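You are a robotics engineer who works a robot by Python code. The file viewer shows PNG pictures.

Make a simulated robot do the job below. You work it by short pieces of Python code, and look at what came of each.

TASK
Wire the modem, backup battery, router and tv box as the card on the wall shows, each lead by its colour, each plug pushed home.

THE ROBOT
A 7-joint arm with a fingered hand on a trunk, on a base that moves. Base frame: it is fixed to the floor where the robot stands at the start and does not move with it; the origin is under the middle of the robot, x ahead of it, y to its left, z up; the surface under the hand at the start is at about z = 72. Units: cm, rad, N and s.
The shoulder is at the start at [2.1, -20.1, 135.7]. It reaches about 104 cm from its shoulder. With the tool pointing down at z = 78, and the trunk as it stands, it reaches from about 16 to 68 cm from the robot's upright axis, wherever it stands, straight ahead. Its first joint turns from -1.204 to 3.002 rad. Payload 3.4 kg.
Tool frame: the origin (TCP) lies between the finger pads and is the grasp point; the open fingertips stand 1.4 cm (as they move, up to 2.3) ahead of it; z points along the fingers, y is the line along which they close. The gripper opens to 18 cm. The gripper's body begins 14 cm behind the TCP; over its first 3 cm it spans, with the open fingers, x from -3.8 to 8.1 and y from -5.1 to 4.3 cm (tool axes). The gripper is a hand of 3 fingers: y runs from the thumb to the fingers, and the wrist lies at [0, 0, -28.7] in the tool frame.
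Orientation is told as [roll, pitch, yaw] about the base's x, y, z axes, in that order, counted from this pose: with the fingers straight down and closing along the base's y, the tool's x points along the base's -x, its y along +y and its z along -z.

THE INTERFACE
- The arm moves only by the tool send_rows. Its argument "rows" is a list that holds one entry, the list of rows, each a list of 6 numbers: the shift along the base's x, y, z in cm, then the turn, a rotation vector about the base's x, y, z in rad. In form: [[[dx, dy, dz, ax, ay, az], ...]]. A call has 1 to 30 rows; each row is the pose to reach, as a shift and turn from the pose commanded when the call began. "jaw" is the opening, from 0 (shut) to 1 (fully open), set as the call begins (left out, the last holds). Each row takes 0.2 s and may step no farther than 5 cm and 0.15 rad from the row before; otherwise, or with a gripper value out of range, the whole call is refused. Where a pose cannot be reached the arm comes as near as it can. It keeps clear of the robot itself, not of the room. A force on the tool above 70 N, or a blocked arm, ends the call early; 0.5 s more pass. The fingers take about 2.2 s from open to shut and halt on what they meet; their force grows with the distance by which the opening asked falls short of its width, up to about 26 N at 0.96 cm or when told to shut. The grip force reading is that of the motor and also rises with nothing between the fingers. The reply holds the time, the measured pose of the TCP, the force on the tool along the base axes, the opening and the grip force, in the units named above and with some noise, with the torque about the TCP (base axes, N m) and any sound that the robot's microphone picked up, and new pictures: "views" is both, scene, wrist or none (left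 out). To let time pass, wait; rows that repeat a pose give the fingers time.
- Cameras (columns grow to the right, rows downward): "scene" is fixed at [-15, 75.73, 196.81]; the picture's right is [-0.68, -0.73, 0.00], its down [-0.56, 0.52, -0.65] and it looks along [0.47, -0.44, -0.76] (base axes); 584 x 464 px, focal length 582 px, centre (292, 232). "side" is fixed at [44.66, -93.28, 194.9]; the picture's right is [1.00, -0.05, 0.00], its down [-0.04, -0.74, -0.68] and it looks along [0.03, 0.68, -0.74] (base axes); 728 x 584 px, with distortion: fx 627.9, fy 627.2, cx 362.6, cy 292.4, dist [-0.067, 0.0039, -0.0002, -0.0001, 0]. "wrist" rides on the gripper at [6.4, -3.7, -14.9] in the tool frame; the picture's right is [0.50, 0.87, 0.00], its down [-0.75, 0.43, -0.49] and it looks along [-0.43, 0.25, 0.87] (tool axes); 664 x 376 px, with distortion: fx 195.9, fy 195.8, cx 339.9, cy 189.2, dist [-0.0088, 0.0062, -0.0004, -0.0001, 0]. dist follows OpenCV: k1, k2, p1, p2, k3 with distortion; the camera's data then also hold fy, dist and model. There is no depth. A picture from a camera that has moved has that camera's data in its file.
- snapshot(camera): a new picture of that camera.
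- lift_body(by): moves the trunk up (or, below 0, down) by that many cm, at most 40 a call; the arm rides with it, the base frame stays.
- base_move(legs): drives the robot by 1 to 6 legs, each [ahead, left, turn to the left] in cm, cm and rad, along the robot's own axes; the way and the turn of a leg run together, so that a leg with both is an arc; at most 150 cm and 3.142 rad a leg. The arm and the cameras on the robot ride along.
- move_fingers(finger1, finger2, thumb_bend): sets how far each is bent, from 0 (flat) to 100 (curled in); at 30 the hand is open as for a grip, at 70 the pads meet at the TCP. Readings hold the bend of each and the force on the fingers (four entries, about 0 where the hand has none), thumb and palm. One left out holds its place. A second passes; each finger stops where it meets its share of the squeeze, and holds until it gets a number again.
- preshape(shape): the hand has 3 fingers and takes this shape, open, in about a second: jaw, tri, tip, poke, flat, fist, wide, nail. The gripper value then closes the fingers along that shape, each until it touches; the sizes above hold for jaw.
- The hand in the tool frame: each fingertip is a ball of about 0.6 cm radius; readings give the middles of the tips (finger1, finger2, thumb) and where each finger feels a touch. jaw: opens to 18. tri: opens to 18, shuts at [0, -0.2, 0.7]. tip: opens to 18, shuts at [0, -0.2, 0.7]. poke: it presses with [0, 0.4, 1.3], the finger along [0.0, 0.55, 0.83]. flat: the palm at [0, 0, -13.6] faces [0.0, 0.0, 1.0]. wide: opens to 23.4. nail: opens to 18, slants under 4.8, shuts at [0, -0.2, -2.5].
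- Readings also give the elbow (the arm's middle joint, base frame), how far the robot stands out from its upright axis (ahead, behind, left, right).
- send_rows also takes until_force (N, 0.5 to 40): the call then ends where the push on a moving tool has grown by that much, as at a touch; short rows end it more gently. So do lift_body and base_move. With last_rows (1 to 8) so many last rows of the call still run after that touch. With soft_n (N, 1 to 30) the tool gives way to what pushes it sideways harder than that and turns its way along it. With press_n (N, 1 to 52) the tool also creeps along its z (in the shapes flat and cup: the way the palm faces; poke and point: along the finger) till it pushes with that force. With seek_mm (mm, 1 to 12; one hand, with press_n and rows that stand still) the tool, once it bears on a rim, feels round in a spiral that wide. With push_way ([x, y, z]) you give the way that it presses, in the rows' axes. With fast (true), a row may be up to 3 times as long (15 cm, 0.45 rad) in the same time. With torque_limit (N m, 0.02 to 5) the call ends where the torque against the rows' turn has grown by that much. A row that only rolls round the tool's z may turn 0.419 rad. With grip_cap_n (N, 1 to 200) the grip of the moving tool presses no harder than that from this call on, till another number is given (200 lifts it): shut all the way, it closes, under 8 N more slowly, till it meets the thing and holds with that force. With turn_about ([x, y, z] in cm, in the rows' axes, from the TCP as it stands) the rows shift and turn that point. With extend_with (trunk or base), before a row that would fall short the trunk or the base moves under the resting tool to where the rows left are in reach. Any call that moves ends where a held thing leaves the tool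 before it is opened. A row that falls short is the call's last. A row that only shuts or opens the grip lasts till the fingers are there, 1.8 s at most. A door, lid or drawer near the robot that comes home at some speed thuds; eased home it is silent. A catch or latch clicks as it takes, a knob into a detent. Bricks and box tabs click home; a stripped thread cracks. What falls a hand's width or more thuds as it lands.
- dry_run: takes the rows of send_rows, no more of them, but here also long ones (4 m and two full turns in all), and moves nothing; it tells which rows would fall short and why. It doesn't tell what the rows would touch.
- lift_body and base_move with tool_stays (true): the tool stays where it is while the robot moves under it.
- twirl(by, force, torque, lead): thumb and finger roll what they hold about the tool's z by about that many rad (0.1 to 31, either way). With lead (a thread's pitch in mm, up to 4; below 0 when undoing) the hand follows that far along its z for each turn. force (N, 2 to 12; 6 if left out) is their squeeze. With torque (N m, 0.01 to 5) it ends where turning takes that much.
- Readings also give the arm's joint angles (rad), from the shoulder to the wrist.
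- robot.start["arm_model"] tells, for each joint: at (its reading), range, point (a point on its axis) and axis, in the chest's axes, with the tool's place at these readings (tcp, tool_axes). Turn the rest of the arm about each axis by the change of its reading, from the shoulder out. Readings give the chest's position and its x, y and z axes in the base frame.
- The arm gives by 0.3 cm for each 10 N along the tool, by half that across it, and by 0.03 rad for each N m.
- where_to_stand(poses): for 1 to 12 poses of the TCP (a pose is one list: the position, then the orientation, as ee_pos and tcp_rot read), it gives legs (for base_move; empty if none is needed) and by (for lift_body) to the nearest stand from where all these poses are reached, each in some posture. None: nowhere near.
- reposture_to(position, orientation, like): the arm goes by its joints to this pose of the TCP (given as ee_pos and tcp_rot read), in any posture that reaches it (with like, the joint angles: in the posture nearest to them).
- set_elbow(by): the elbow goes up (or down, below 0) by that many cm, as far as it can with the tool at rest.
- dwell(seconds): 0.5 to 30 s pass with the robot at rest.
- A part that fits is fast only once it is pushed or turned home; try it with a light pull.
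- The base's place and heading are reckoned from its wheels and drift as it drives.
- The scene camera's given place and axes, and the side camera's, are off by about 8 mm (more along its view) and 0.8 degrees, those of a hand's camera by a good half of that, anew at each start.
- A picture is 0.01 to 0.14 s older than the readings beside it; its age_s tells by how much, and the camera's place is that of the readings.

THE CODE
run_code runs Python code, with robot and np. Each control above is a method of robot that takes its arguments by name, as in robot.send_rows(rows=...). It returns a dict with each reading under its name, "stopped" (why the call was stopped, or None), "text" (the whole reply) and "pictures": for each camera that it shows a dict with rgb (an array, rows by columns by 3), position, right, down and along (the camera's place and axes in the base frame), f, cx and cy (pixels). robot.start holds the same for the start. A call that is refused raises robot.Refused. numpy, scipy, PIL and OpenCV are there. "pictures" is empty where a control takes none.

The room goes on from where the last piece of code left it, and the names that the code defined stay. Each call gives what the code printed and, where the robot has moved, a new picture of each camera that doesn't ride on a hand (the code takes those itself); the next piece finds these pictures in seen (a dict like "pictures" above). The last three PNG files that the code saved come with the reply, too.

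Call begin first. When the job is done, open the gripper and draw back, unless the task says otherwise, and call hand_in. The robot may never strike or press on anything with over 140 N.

Request:
begin()

```text
The code runs in /workdir/runs/start0.
time_s: 0.0
ee_pos: [37.68, -51.52, 113.86]
tcp_rot: [0.001, 0.002, 0.002]
force: [-1.0, 0.0, 0.5]
wrist_torque: [0.0, 0.02, -0.04]
gripper_width: 18.0
gripper_force: 0.0
shape: jaw
bend: [30.0, 30.0, 30.0]
finger forces: [0.0, 0.0, 0.1, 0.0, 0.0, 0.0]
fingertips: [[8.31, 4.84, 0.72], [-8.27, 4.82, 0.75], [-0.01, -9.62, 0.65]]
joint angles: [1.133, 1.665, -0.949, 2.14, 1.698, -1.705, -1.077]
elbow: [2.26, -58.64, 137.84]
trunk travel left (down, up): [-46.3, 8.0]
robot x, y, heading: [0.17, -0.12, 0.001]
stands out: [46.9, 25.7, 23.8, 66.7]
chest position: [0.22, -0.72, 135.7]
chest axes: [[1.0, 0.0, -0.0046], [0.0, 1.0, 0.0062], [0.0046, -0.0062, 1.0]]
at 0 s; pictures: scene, side
```

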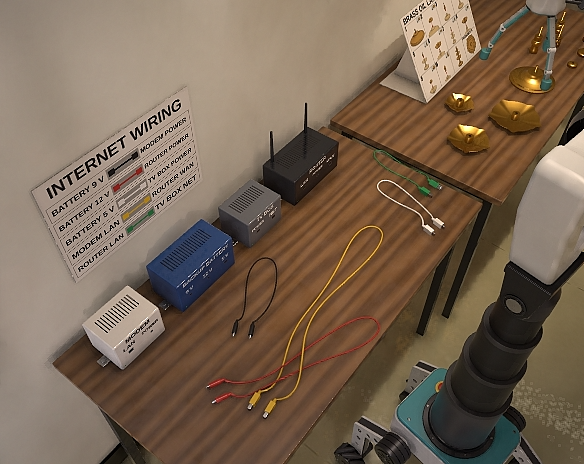

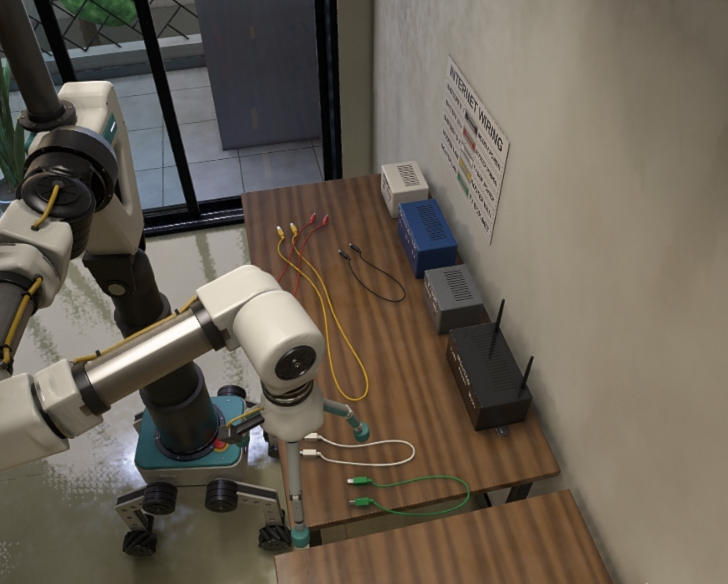

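```python
from PIL import Image
import cv2, json
s=robot.start
for k,v in s.items():
    if k not in('pictures','text'): print(k,v)
for k,p in s['pictures'].items():
    print(k,{a:b for a,b in p.items() if a!='rgb'})
def save(rgb,name,box=None,sc=1):
    im=Image.fromarray(np.asarray(rgb).astype(np.uint8))
    if box: im=im.crop(box)
    if sc!=1: im=im.resize((int(im.width*sc),int(im.height*sc)),Image.LANCZOS)
    im.save(name)
save(s['pictures']['scene']['rgb'],'a.png',(20,70,360,400),4)
save(s['pictures']['side']['rgb'],'b.png',(230,130,590,540),3)
r=robot.snapshot(camera='wrist')
print({a:b for a,b in r['pictures']['wrist'].items() if a!='rgb'})
save(r['pictures']['wrist']['rgb'],'c.png',None,2)
```

```text
stopped None
time_s 0.0
ee_pos [37.68, -51.52, 113.86]
tcp_rot [0.001, 0.002, 0.002]
force [-1.0, 0.0, 0.5]
wrist_torque [0.0, 0.02, -0.04]
gripper_width 18.0
gripper_force 0.0
shape jaw
bend [30.0, 30.0, 30.0]
finger forces [0.0, 0.0, 0.1, 0.0, 0.0, 0.0]
fingertips [[8.31, 4.84, 0.72], [-8.27, 4.82, 0.75], [-0.01, -9.62, 0.65]]
joint angles [1.133, 1.665, -0.949, 2.14, 1.698, -1.705, -1.077]
elbow [2.26, -58.64, 137.84]
trunk travel left (down, up) [-46.3, 8.0]
robot x, y, heading [0.17, -0.12, 0.001]
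stands out [46.9, 25.7, 23.8, 66.7]
chest position [0.22, -0.72, 135.7]
chest axes [[1.0, 0.0, -0.0046], [0.0, 1.0, 0.0062], [0.0046, -0.0062, 1.0]]
arm_model {'at': [1.13289, 1.66557, -0.94894, 2.13908, 1.69803, -1.70484, -1.07757], 'range': [[-1.15192, 2.96706], [-0.40143, 2.56563], [-2.56563, 2.56563], [0.03491, 2.51327], [-2.86234, 2.86234], [-2.00713, 2.00713], [-3.00197, 3.00197]], 'point': [[1.83, -11.76, 0.13], [1.83, -19.25, 0.18], [0.84, -30.74, 0.71], [1.67, -57.79, 2.56], [13.04, -55.25, 4.5], [37.25, -49.7, 7.78], [37.27, -49.77, 2.28]], 'axis': [[0.0, -1.0, 0.0062], [-0.4229, -0.0056, -0.9062], [-0.0858, -0.9952, 0.0462], [-0.1818, 0.0613, 0.9814], [0.8718, 0.4717, 0.132], [0.4743, -0.8803, 0.0135], [0.0049, -0.0127, -0.9999]], 'slides': [False, False, False, False, False, False, False], 'tcp': [37.39, -50.07, -20.94], 'tool_axes': [[-1.0, -0.0009, -0.0049], [-0.0008, 0.9999, -0.0127], [0.0049, -0.0127, -0.9999]]}
scene {'position': array([-15.  ,  75.73, 196.81]), 'right': array([-0.6796, -0.7335,  0.    ]), 'down': array([-0.56  ,  0.5189, -0.6459]), 'along': array([ 0.4738, -0.439 , -0.7635]), 'f': 582.3, 'cx': 292.0, 'cy': 232.0, 'age_s': 0.057}
wrist {'position': array([ 31.21, -55.13, 128.66]), 'right': array([-0.5016,  0.8651,  0.0016]), 'down': array([0.7538, 0.4361, 0.4915]), 'along': array([ 0.4246,  0.2478, -0.8708]), 'f': 195.9, 'cx': 339.9, 'cy': 189.2, 'fy': 195.8, 'dist': array([-0.0088,  0.0062, -0.0004, -0.0001,  0.    ]), 'model': 'radial', 'age_s': 0.049}
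side {'position': array([ 44.66, -93.28, 194.9 ]), 'right': array([ 0.9988, -0.0482,  0.    ]), 'down': array([-0.0355, -0.7359, -0.6762]), 'along': array([ 0.0326,  0.6754, -0.7367]), 'f': 627.9, 'cx': 362.6, 'cy': 292.4, 'fy': 627.2, 'dist': array([-0.067 ,  0.0039, -0.0002, -0.0001,  0.    ]), 'model': 'radial', 'age_s': 0.087}
{'position': array([ 31.21, -55.13, 128.66]), 'right': array([-0.5016,  0.8651,  0.0016]), 'down': array([0.7538, 0.4361, 0.4915]), 'along': array([ 0.4246,  0.2478, -0.8708]), 'f': 195.9, 'cx': 339.9, 'cy': 189.2, 'fy': 195.8, 'dist': array([-0.0088,  0.0062, -0.0004, -0.0001,  0.    ]), 'model': 'radial', 'age_s': 0.049}
at 0 s; pictures: a.png, b.png, c.png
```

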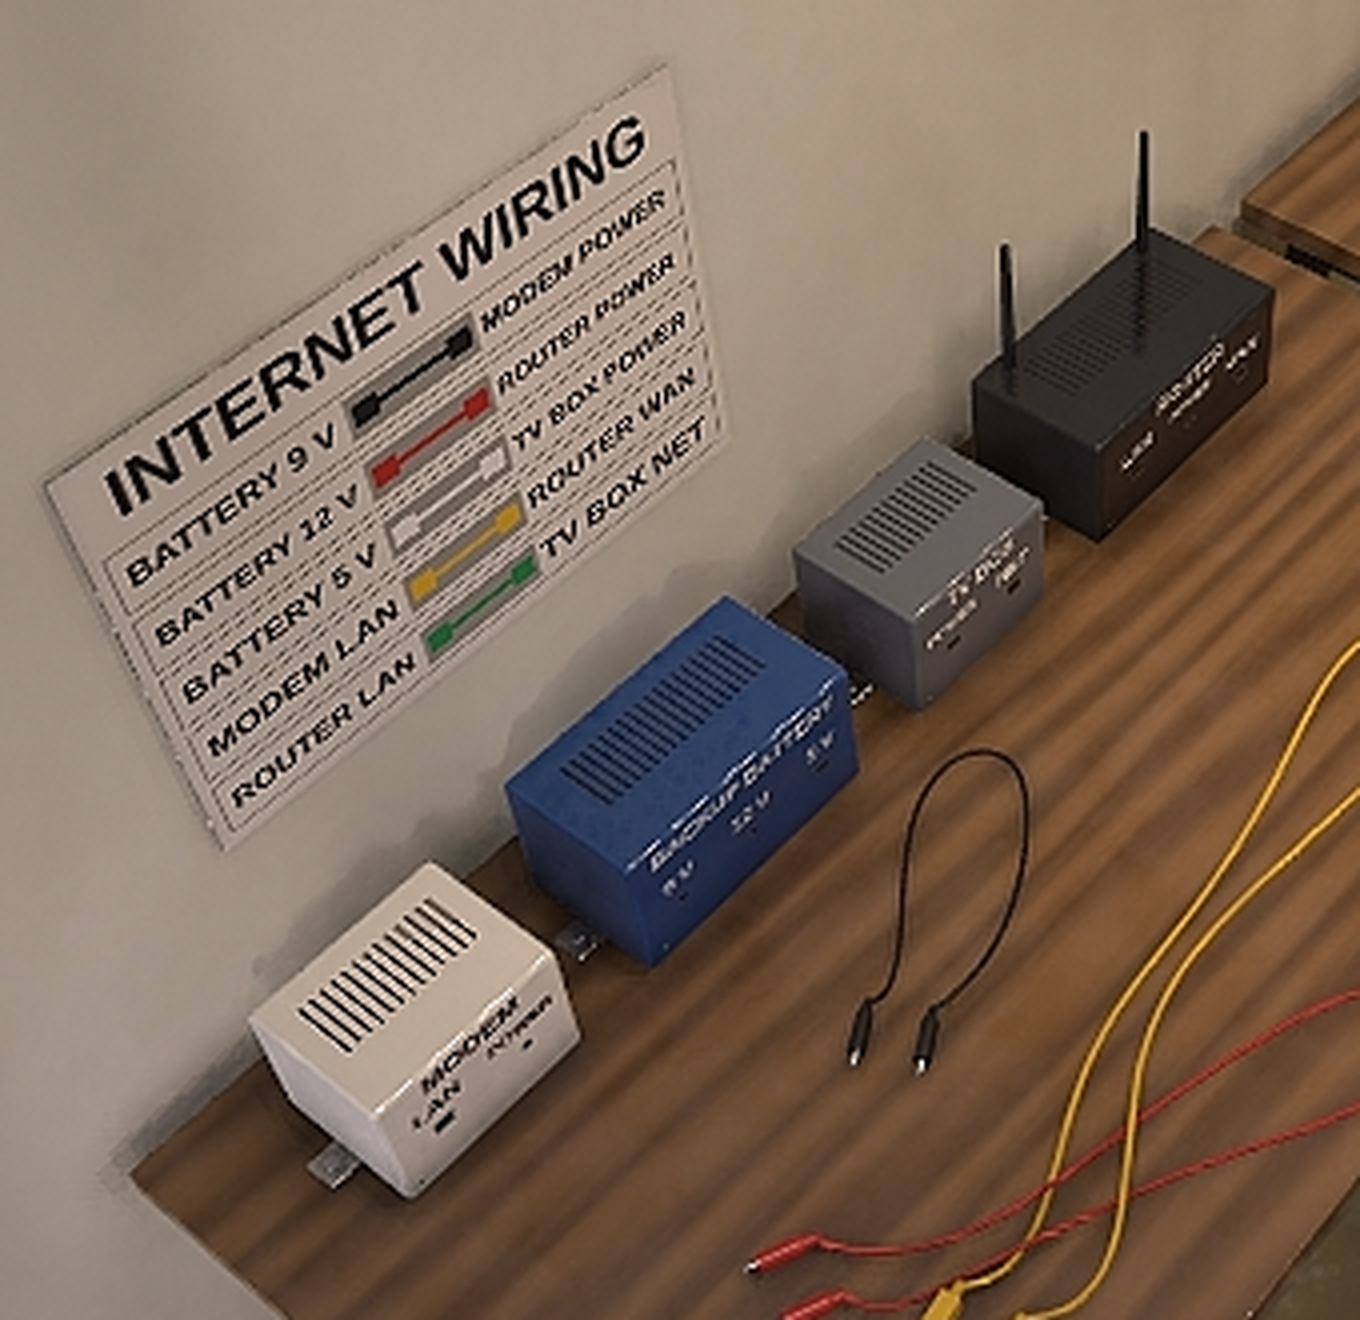

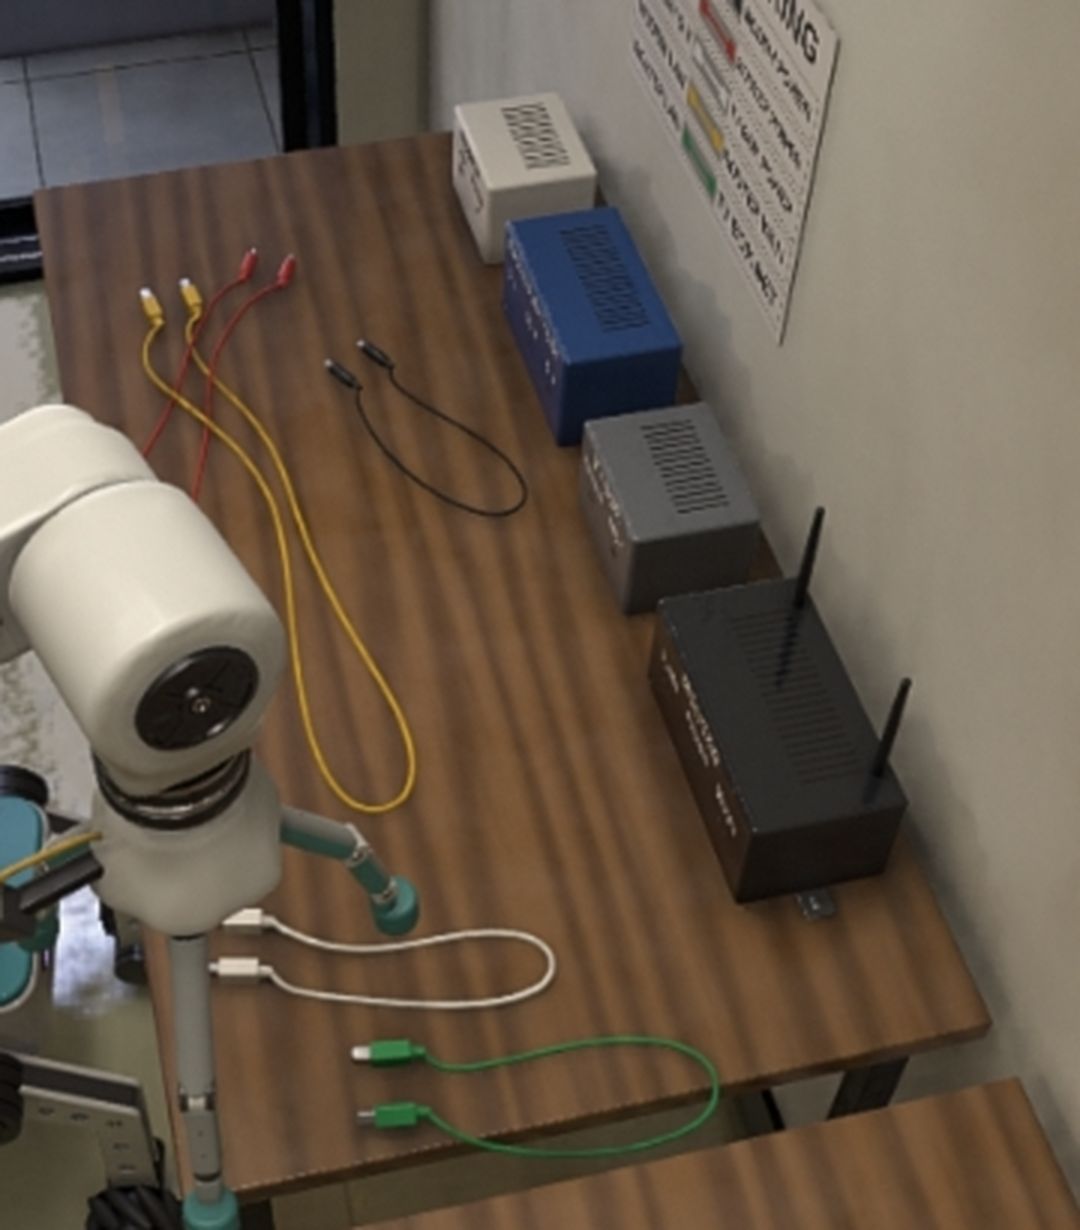

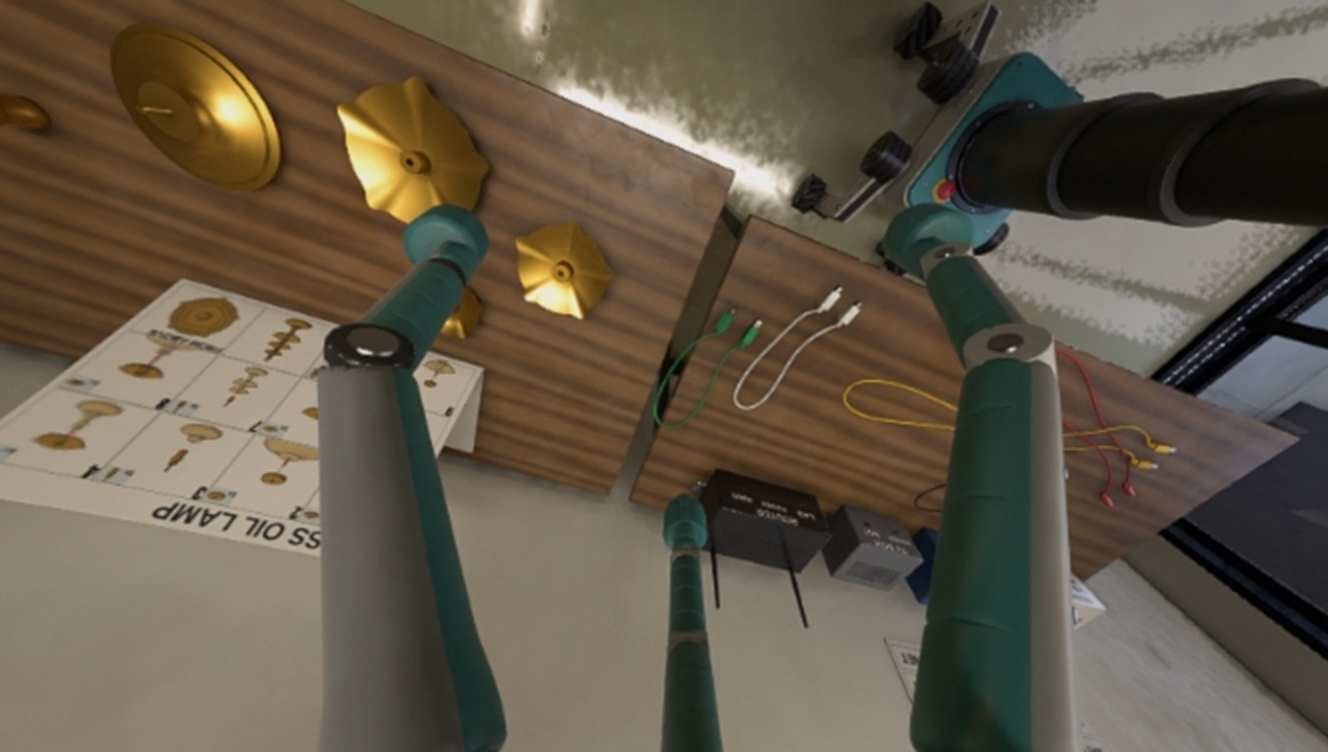

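```python
from scipy.spatial.transform import Rotation as Rot
np.set_printoptions(precision=3,suppress=True,linewidth=150)
def K_of(p): return np.array([[p['f'],0,p['cx']],[0,p.get('fy',p['f']),p['cy']],[0,0,1.]])
def D_of(p): return np.array(p.get('dist',np.zeros(5)),float)
def Rc(p): return np.array([p['right'],p['down'],p['along']],float).T
def ray(p,u,v):
    x=cv2.undistortPoints(np.array([[[u,v]]],float),K_of(p),D_of(p))[0,0]
    d=Rc(p)@np.array([x[0],x[1],1.]); return np.array(p['position'],float),d/np.linalg.norm(d)
def onz(p,u,v,z=72):
    o,d=ray(p,u,v); return o+d*(z-o[2])/d[2]
def proj(p,X):
    X=np.atleast_2d(np.array(X,float)); Y=(X-np.array(p['position']))@Rc(p)
    return cv2.projectPoints(Y,np.zeros(3),np.zeros(3),K_of(p),D_of(p))[0][:,0]
def tri(obs):
    A=np.zeros((3,3));b=np.zeros(3)
    for p,u,v in obs:
        o,d=ray(p,u,v);M=np.eye(3)-np.outer(d,d);A+=M;b+=M@o
    X=np.linalg.solve(A,b)
    return X,[np.round(proj(p,X)[0]-[u,v],1) for p,u,v in obs]
sc0=s['pictures']['scene'];sd0=s['pictures']['side']
def A(u,v): return (sc0,20+u/4-.5,70+v/4-.5)
def B(u,v): return (sd0,230+u/3-.5,130+v/3-.5)
for n,a,b in [('modem top front L',(378,1112),(455,103)),('modem top front R',(551,952),(487,190)),('modem top back R',(430,862),(596,175)),
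 ('bat TFL',(641,880),(507,222)),('bat TFR',(848,682),(567,364)),('bat TBR',(727,596),(683,346)),('bat BFR',(858,772),(561,442)),
 ('tv TFL',(915,622),(586,421)),('tv TFR',(1043,505),(632,541)),('tv BFR',(1042,595),(626,612)),
 ('rt TFL',(1100,447),(661,601)),('rt TFR',(1275,290),(752,833)),('rt BFR',(1266,380),(738,902)),
 ('black1',(853,1062),(362,343)),('black2',(920,1072),(327,363)),('red1',(750,1268),(291,257)),('table far L',(131,1175),(520,125))]:
    print(n,*tri([A(*a),B(*b)]))
for n,b in [('tab',(33,192)),('tab',(186,1205)),('tab',(990,1022)),('g1',(355,1053)),('g2',(360,1116)),('w2',(212,968)),('y1',(145,290)),('y2',(186,280)),('r',(252,250))]:
    print(n,onz(*B(*b)))
print(s['text'])
```

```text
modem top front L [57.766 61.421 82.917] [array([0.4, 0.3]), array([ 0.3, -0.2])]
modem top front R [60.113 48.382 82.322] [array([1.1, 0.8]), array([ 0.9, -0.7])]
modem top back R [70.599 50.093 82.268] [array([0.4, 0.3]), array([ 0.3, -0.2])]
bat TFL [60.883 41.938 83.169] [array([-1.1, -0.9]), array([-1. ,  0.7])]
bat TFR [64.531 23.23  82.757] [array([-0.7, -0.6]), array([-0.8,  0.5])]
bat TBR [74.941 24.651 83.257] [array([-0., -0.]), array([-0.1,  0. ])]
bat BFR [64.655 23.208 73.14 ] [array([-0.6, -0.4]), array([-0.6,  0.4])]
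tv TFL [65.558 16.699 82.445] [array([-0.3, -0.2]), array([-0.3,  0.2])]
tv TFR [67.757  3.441 82.273] [array([-0.1, -0.1]), array([-0.1,  0.1])]
tv BFR [68.04   3.585 73.022] [array([-0.4, -0.3]), array([-0.5,  0.3])]
rt TFL [69.075 -3.018 82.542] [array([-0.3, -0.2]), array([-0.3,  0.2])]
rt TFR [ 72.518 -23.908  82.304] [array([-0.4, -0.2]), array([-0.5,  0.3])]
rt BFR [ 72.786 -23.988  72.988] [array([-0.4, -0.2]), array([-0.5,  0.3])]
black1 [47.491 37.298 73.097] [array([0.3, 0.2]), array([ 0.2, -0.1])]
black2 [44.167 34.755 73.09 ] [array([0.4, 0.3]), array([ 0.4, -0.2])]
red1 [40.962 50.017 73.223] [array([0.5, 0.3]), array([ 0.4, -0.3])]
table far L [67.438 72.358 73.531] [array([8.2, 5.9]), array([ 5.5, -4.5])]
tab [14.054 63.13  72.   ]
tab [ 32.902 -44.256  72.   ]
tab [ 89.494 -34.008  72.   ]
g1 [ 44.433 -33.913  72.   ]
g2 [ 44.62  -38.561  72.   ]
w2 [ 34.353 -26.851  72.   ]
y1 [26.417 47.102 72.   ]
y2 [30.405 48.39  72.   ]
r [36.898 52.633 72.   ]
time_s: 0.0
ee_pos: [37.68, -51.52, 113.86]
tcp_rot: [0.001, 0.002, 0.002]
force: [-1.0, 0.0, 0.5]
wrist_torque: [0.0, 0.02, -0.04]
gripper_width: 18.0
gripper_force: 0.0
shape: jaw
bend: [30.0, 30.0, 30.0]
finger forces: [0.0, 0.0, 0.1, 0.0, 0.0, 0.0]
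fingertips: [[8.31, 4.84, 0.72], [-8.27, 4.82, 0.75], [-0.01, -9.62, 0.65]]
joint angles: [1.133, 1.665, -0.949, 2.14, 1.698, -1.705, -1.077]
elbow: [2.26, -58.64, 137.84]
trunk travel left (down, up): [-46.3, 8.0]
robot x, y, heading: [0.17, -0.12, 0.001]
stands out: [46.9, 25.7, 23.8, 66.7]
chest position: [0.22, -0.72, 135.7]
chest axes: [[1.0, 0.0, -0.0046], [0.0, 1.0, 0.0062], [0.0046, -0.0062, 1.0]]
at 0 s; pictures: none, as the robot has not moved
```

```python
import time
R0=np.diag([-1.,1,-1])
TH=np.radians(9.8)
e1=np.array([np.cos(TH),np.sin(TH),0]);e2=np.array([-np.sin(TH),np.cos(TH),0]);ez=np.array([0,0,1.])
def W(a,b,z): return a*e1+b*e2+z*ez
def T(X): X=np.array(X);return np.array([X@e1,X@e2,X@ez]).T
def Rm(rpy): return Rot.from_euler('xyz',rpy).as_matrix()@R0
def rpy_of(R): return Rot.from_matrix(R@R0.T).as_euler('xyz')
def ori(yaw=0,tilt=0,roll=0): return Rm([roll,-tilt,TH+yaw])
L={'r':s}
def upd(r):
    if 'ee_pos' in r: L['r']=r
    return r
def pos(): return np.array(L['r']['ee_pos'],float)
def rot(): return Rm(L['r']['tcp_rot'])
def st(r=None):
    r=r or L['r']
    print('t',r['time_s'],'T',T(r['ee_pos']),'rpy',r['tcp_rot'],'F',T(r['force']),'w',r['gripper_width'],'gf',r['gripper_force'],'stop',r['stopped'],'q',r['joint angles'])
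def mkrows(P,R,step=4.0,astep=0.12,p0=None,Ra=None):
    p0=pos() if p0 is None else p0; Ra=rot() if Ra is None else Ra
    d=np.array(P)-p0; rv=Rot.from_matrix(R@Ra.T).as_rotvec()
    n=int(max(1,np.ceil(np.linalg.norm(d)/step),np.ceil(np.linalg.norm(rv)/astep)))
    return [list(map(float,np.r_[d*k/n,rv*k/n])) for k in range(1,n+1)]
def go(P=None,R=None,step=4.0,astep=0.12,**kw):
    P=pos() if P is None else P; R=rot() if R is None else R
    for it in range(5):
        rows=mkrows(P,R,step,astep)
        r=upd(robot.send_rows(rows=[rows[:30]],**kw))
        if r['stopped'] or len(rows)<=30: break
    if r['stopped'] or np.linalg.norm(pos()-P)>1: print('GO!',r['stopped'],'err',pos()-P, r['text'][:300] if not r['stopped'] else '')
    return r
def dry(P,R):
    r=robot.dry_run(rows=[mkrows(P,R,8,0.25)]); print(r['text'])
def snap(c='wrist'):
    r=robot.snapshot(camera=c); upd(r); p=r['pictures'][c]; p['tcp']=pos(); p['R']=rot(); return p
dry(W(42,-33,100),ori(0,0.0))
print(robot.snapshot(camera='wrist').keys())
```

```text
every row is in reach
fingertips at the last pose, as now bent (base frame): [[37.9, -21.9, 99.4], [54.3, -19.1, 99.4], [48.5, -34.7, 99.4]]
dict_keys(['stopped', 'text', 'taken', 'pictures'])
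at 0 s; pictures: scene, side
```

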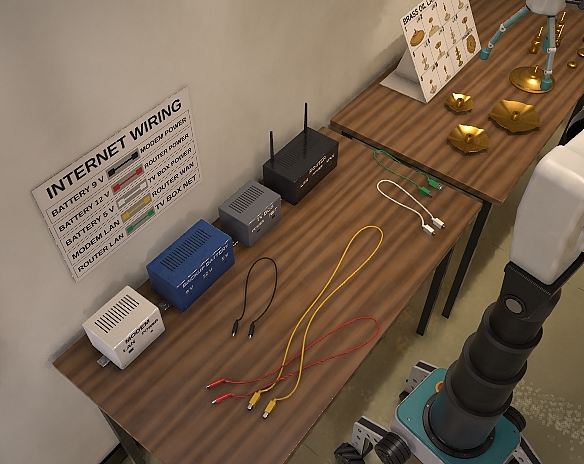

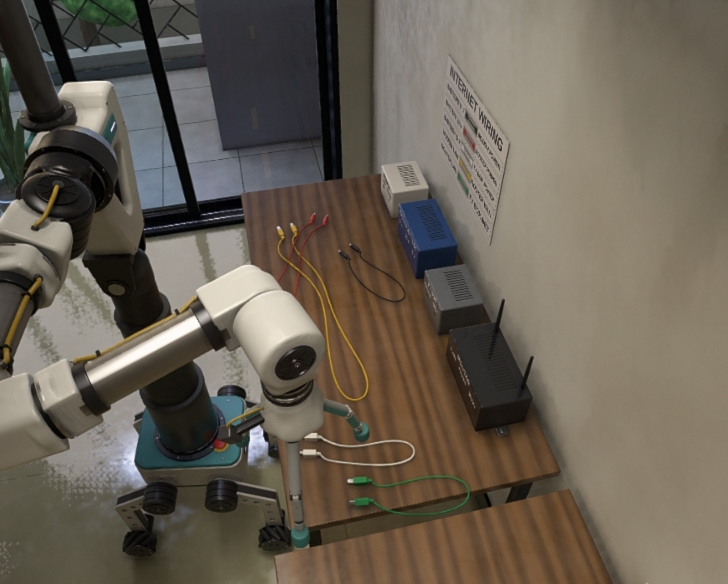

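```python
go(W(42,-38,100),ori(0,0));st()
go(W(40,-38,82),ori(0,0));st()
p=snap();P1=p
save(p['rgb'],'a.png',None,2)
r=upd(robot.send_rows(rows=[[[0,0,0,0,0,0]]*12],jaw=0.08));print(r['text'])
p=snap();save(p['rgb'],'b.png',None,2)
```

```text
t 2.8 T [ 41.834 -37.934 100.06 ] rpy [-0.002, -0.005, 0.172] F [ 0.078 -0.724 -0.1  ] w 18.0 gf 0.1 stop None q [1.012, 1.115, -1.112, 2.155, 1.333, -1.656, -0.768]
t 4.3 T [ 39.916 -37.988  82.08 ] rpy [0.003, 0.006, 0.172] F [-0.017 -0.099 -0.7  ] w 18.0 gf 0.0 stop None q [0.771, 1.052, -1.283, 1.983, 1.045, -1.349, -0.808]
time_s: 9.0
ee_pos: [45.82, -30.67, 82.06]
tcp_rot: [0.003, 0.004, 0.172]
force: [0.4, -0.7, 0.7]
mean force: [0.05, -0.11, -0.01]
wrist_torque: [-0.01, 0.0, -0.01]
gripper_width: 1.4
gripper_force: 0.2
shape: jaw
bend: [67.0, 67.0, 67.0]
finger forces: [0.1, 0.0, 0.0, 0.0, 0.1, 0.0]
fingertips: [[1.17, 0.75, 0.63], [-1.09, 0.71, 0.7], [-0.01, -1.35, 0.75]]
joint angles: [0.77, 1.054, -1.283, 1.983, 1.045, -1.347, -0.808]
elbow: [17.8, -52.03, 120.8]
joints allow a turn about the tool's z of: [5.236, -2.269]
trunk travel left (down, up): [-46.3, 8.0]
robot x, y, heading: [0.17, -0.12, 0.001]
stands out: [51.5, 25.6, 23.8, 60.5]
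chest position: [0.44, -0.67, 135.69]
chest axes: [[1.0, 0.0, -0.0055], [0.0, 1.0, 0.0051], [0.0055, -0.0051, 1.0]]
at 9 s; pictures: scene, side, a.png, b.png
```

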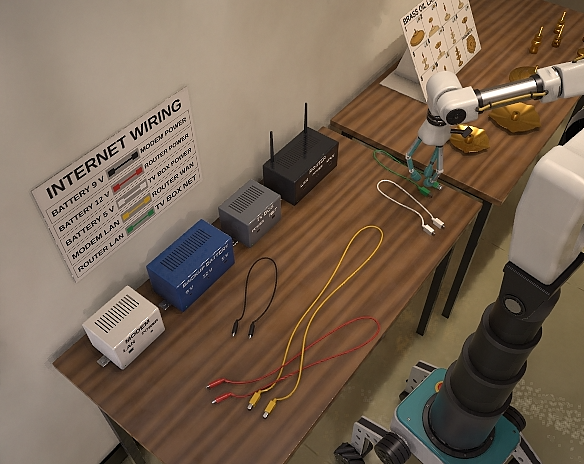

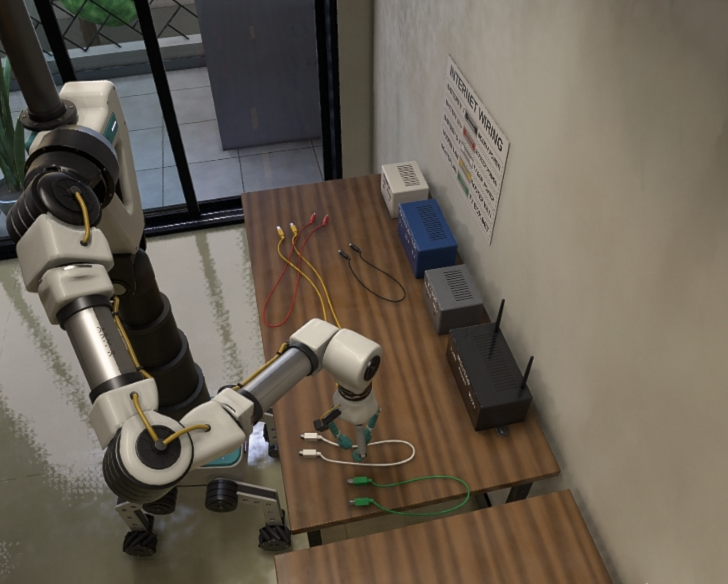

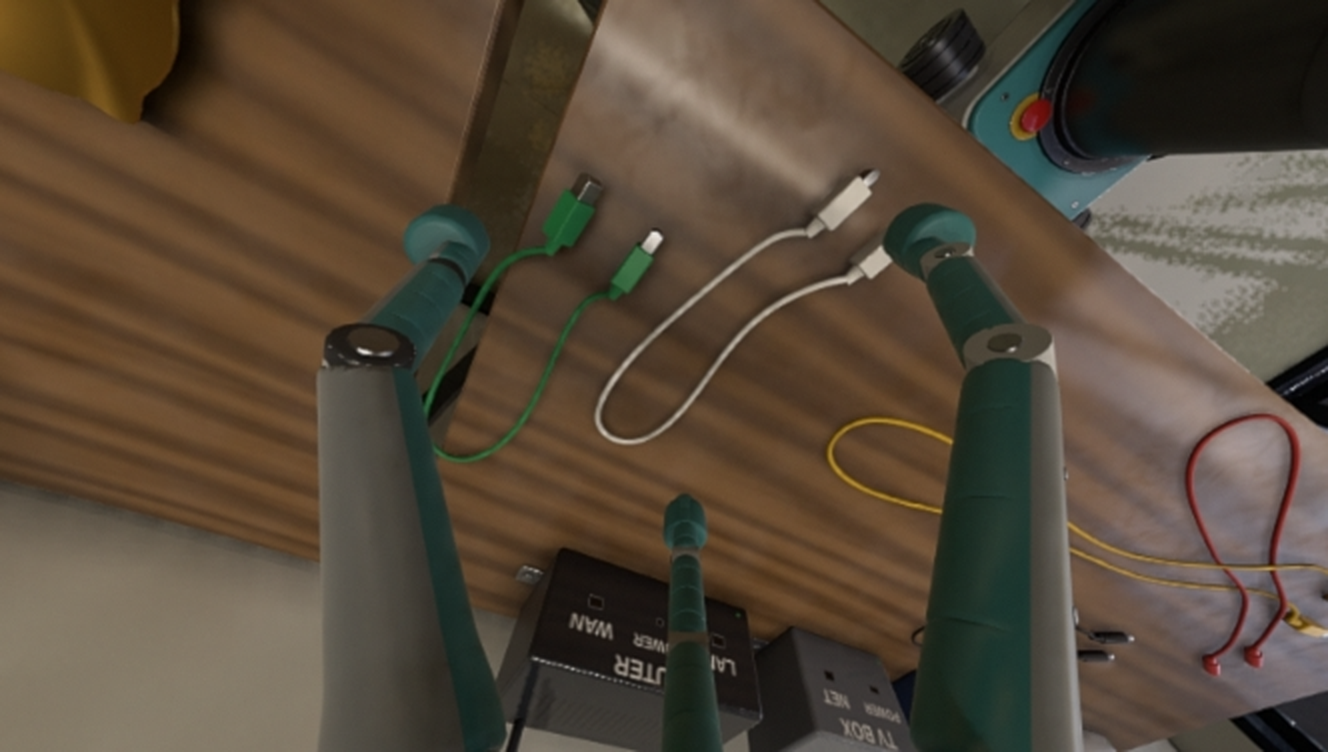

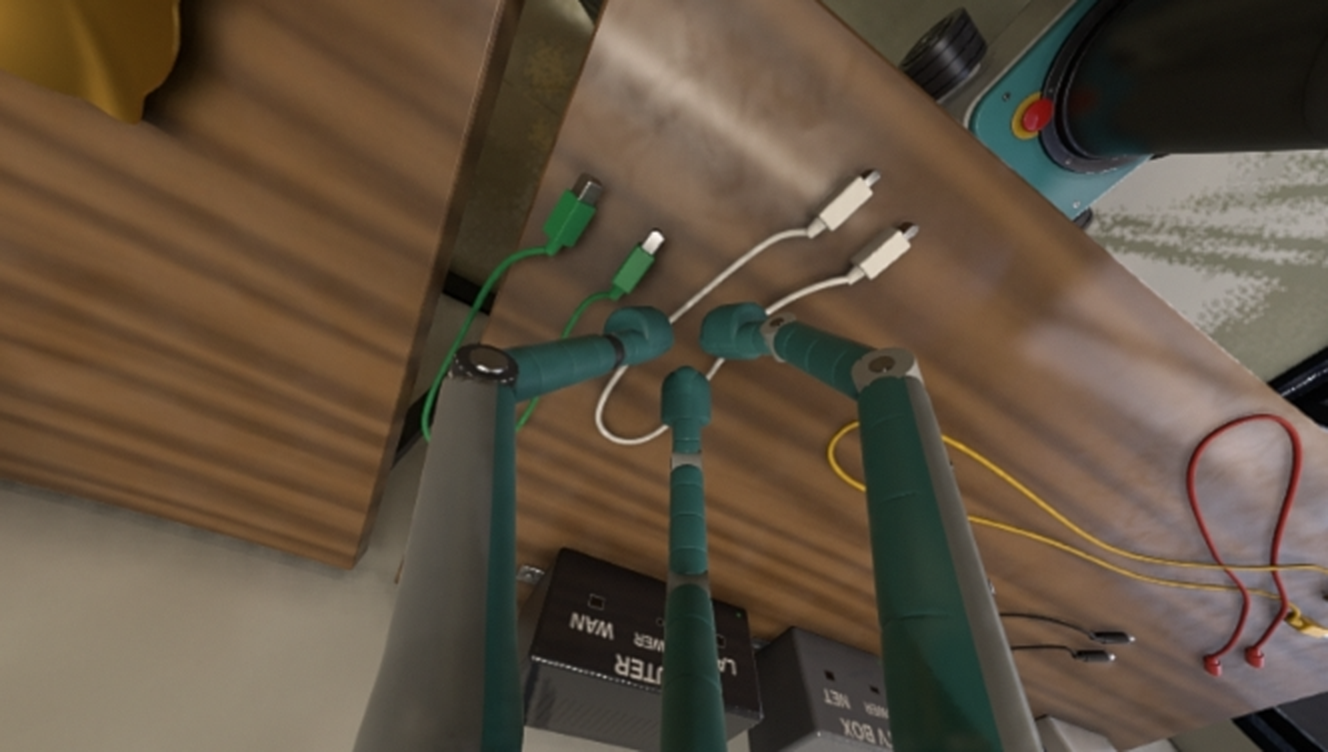

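```python
def grid(rgb,name,box,sc,stepg=10,pts=None):
    from PIL import ImageDraw
    im=Image.fromarray(np.asarray(rgb).astype(np.uint8)).crop(box)
    im=im.resize((int(im.width*sc),int(im.height*sc)),Image.BICUBIC)
    d=ImageDraw.Draw(im)
    for u in range((box[0]//stepg+1)*stepg,box[2],stepg):
        x=(u+.5-box[0])*sc; d.line([x,0,x,8],fill=(255,255,0)); d.text((x+2,8),str(u),fill=(255,255,0))
    for v in range((box[1]//stepg+1)*stepg,box[3],stepg):
        y=(v+.5-box[1])*sc; d.line([0,y,8,y],fill=(255,255,0)); d.text((10,y-5),str(v),fill=(255,255,0))
    if pts is not None:
        for (u,v) in pts:
            x=(u+.5-box[0])*sc;y=(v+.5-box[1])*sc; d.ellipse([x-2,y-2,x+2,y+2],fill=(255,0,255))
    if name: im.save(name)
    return im
def tips_w(r=None):
    r=r or L['r']; return pos()+np.array(r['fingertips'])@rot().T
grid(p['rgb'],'a.png',(210,70,480,260),5,20,proj(p,tips_w()))
for n,uv in [('knuckle f1',(441,182)),('dist joint f1',(389,162))]:
    o,d=ray(p,*uv);o=(o-p['tcp'])@p['R'];d=d@p['R'];nn=np.array([-.5,.866,0]);X=o-d*(o@nn)/(d@nn);print(n,X,np.hypot(*X[:2]))
r=upd(robot.preshape(shape='tip'));print(r['fingertips'],r['bend'])
r=upd(robot.send_rows(rows=[[[0,0,0,0,0,0]]*12],jaw=0.08));print(r['fingertips'],r['bend'],r['gripper_width'])
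p=snap();grid(p['rgb'],'b.png',(210,70,480,260),5,20,proj(p,tips_w()))
r=upd(robot.preshape(shape='nail'));print(r['fingertips'],r['bend'])
for j in (0.3,0.2,0.14,0.08):
    r=upd(robot.send_rows(rows=[[[0,0,0,0,0,0]]*12],jaw=j));print(r['fingertips'],r['bend'],r['gripper_width'])
p=snap();grid(p['rgb'],'c.png',(210,70,480,260),5,20,proj(p,tips_w()))
```

```text
knuckle f1 [ 4.974  2.872 -6.442] 5.743187132118828
dist joint f1 [ 3.555  2.053 -1.741] 4.105078174104013
[[8.35, 4.8, 0.75], [-8.34, 4.78, 0.71], [0.03, -9.61, 0.77]] [30.0, 30.0, 30.0]
[[1.21, 0.68, 0.64], [-1.23, 0.73, 0.67], [-0.01, -1.26, 0.69]] [67.0, 67.0, 67.0] 1.45
[[8.37, 4.83, 0.8], [-8.25, 4.83, 0.8], [0.03, -9.5, 0.78]] [30.0, 30.0, 30.0]
[[2.89, 1.66, -1.76], [-2.9, 1.56, -1.74], [-0.03, -3.33, -1.66]] [61.0, 61.0, 48.0] 5.37
[[2.14, 1.2, -2.49], [-2.11, 1.19, -2.46], [-0.05, -2.4, -2.51]] [67.0, 67.0, 48.0] 3.54
[[1.63, 0.91, -2.43], [-1.6, 0.99, -2.58], [-0.06, -1.87, -2.47]] [70.0, 70.0, 48.0] 2.52
[[1.17, 0.72, -2.51], [-1.23, 0.64, -2.52], [0.01, -1.28, -2.34]] [72.0, 72.0, 48.0] 1.36
at 29 s; pictures: scene, side, a.png, b.png, c.png
```

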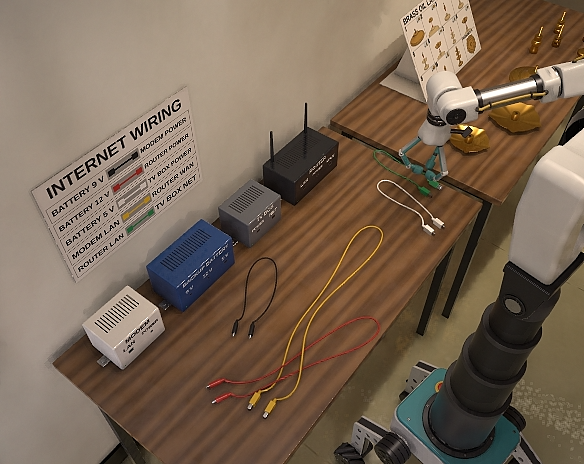

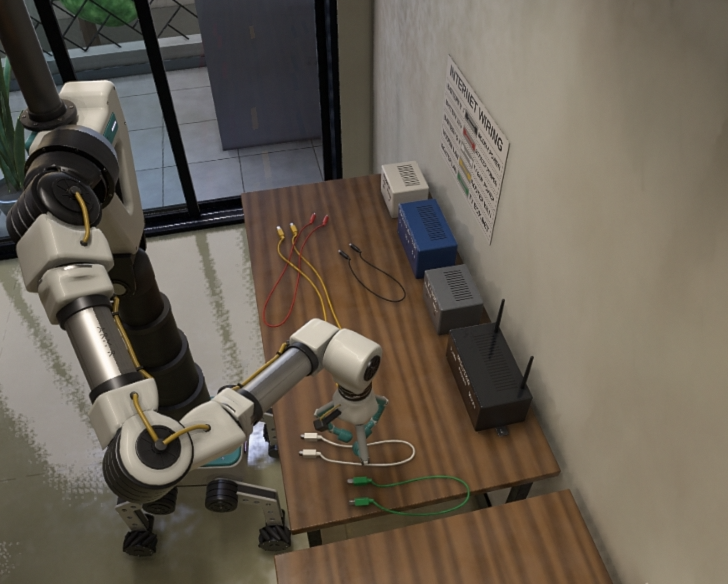

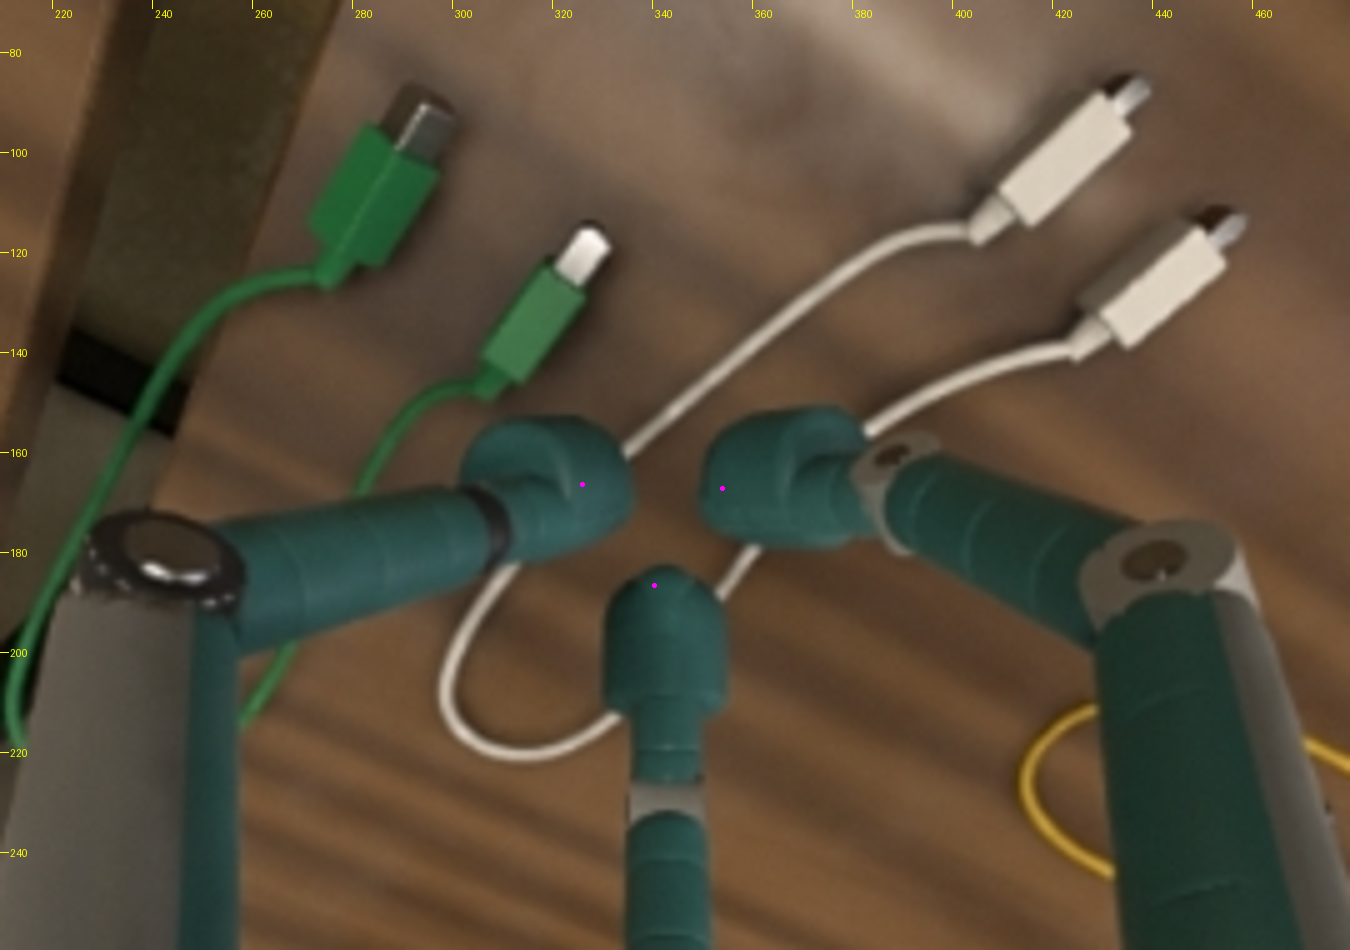

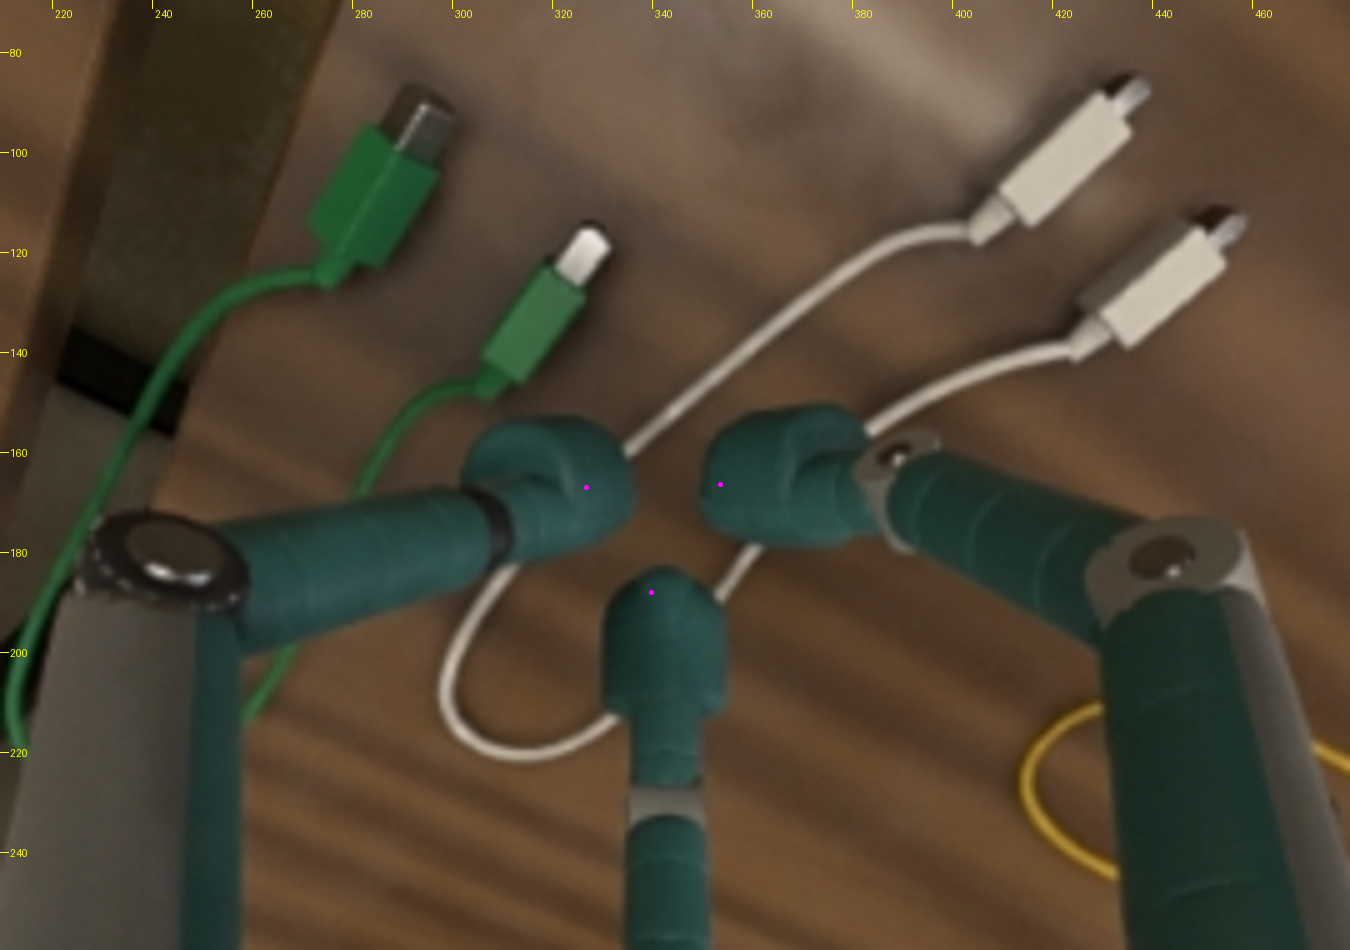

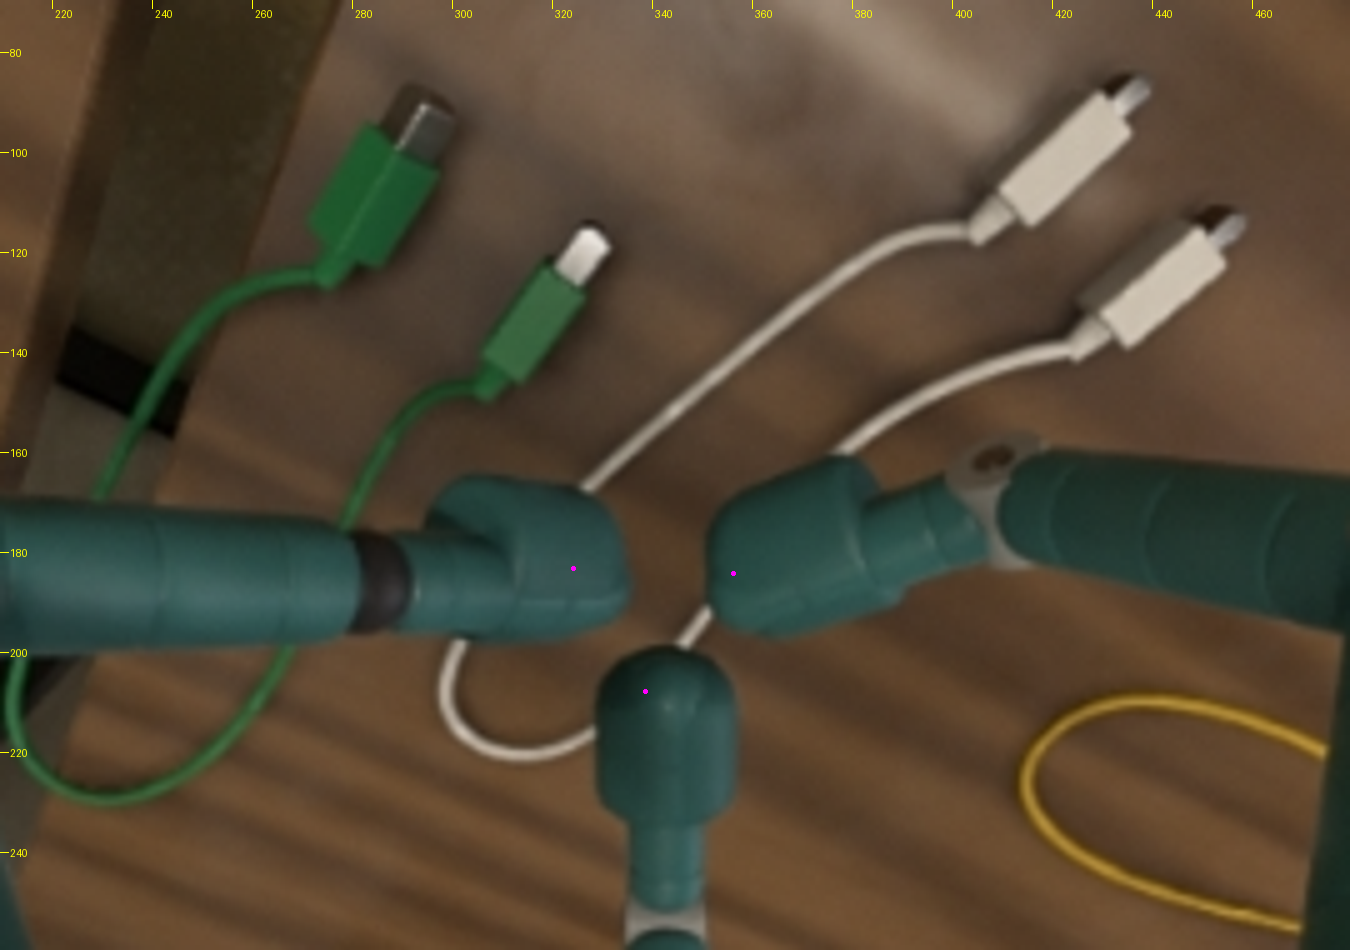

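```python
def Rz(a): return Rot.from_euler('z',a).as_matrix()
def Ry(a): return Rot.from_euler('y',a).as_matrix()
def Rx(a): return Rot.from_euler('x',a).as_matrix()
def ori(yaw=0,tilt=0,spin=0,roll=0):
    d=np.radians; return Rz(TH+d(yaw))@Rx(d(roll))@Ry(-d(tilt))@Rz(d(spin))@R0
def jaw(j,n=6,**kw): return upd(robot.send_rows(rows=[[[0,0,0,0,0,0]]*n],jaw=j,**kw))
def look(n=3):
    # averaged picture and averaged pose
    ps=[];Ps=[];Es=[]
    upd(robot.dwell(seconds=0.5))
    for i in range(n):
        ps.append(robot.snapshot(camera='wrist')['pictures']['wrist'])
        r=upd(robot.send_rows(rows=[[[0,0,0,0,0,0]]]));Ps.append(pos());Es.append(rot())
    p=dict(ps[-1]);p['rgb']=np.mean([q['rgb'] for q in ps],0)
    p['tcp']=np.mean(Ps,0);p['R']=Rot.from_matrix(Es).mean().as_matrix()
    p['raw']=[(q['position'],Rc(q)) for q in ps]
    p['Ps']=np.array(Ps);p['tips']=np.array(L['r']['fingertips'])
    return p
upd(robot.preshape(shape='jaw'));jaw(0.35,10)
go(W(45,-30,88),ori(0,20,-30))
go(W(58,-25,82),ori(0,50,-30));st()
V=[]
p=look(6);V.append(p);print(p['Ps'].std(0),np.std([a for a,b in p['raw']],0),np.std([b for a,b in p['raw']],0))
save(p['rgb'][::-1,::-1],'a.png',None,2)
```

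```text
t 37.2 T [ 57.918 -24.891  81.77 ] rpy [0.54, -0.725, -0.565] F [ 0.116  0.082 -0.2  ] w 6.4 gf 0.1 stop None q [0.401, 0.73, -1.178, 1.756, -0.209, -0.817, 0.243]
[0.021 0.016 0.036] [0.    0.007 0.005] [[0. 0. 0.]
 [0. 0. 0.]
 [0. 0. 0.]]
at 40 s; pictures: scene, side, a.png
```

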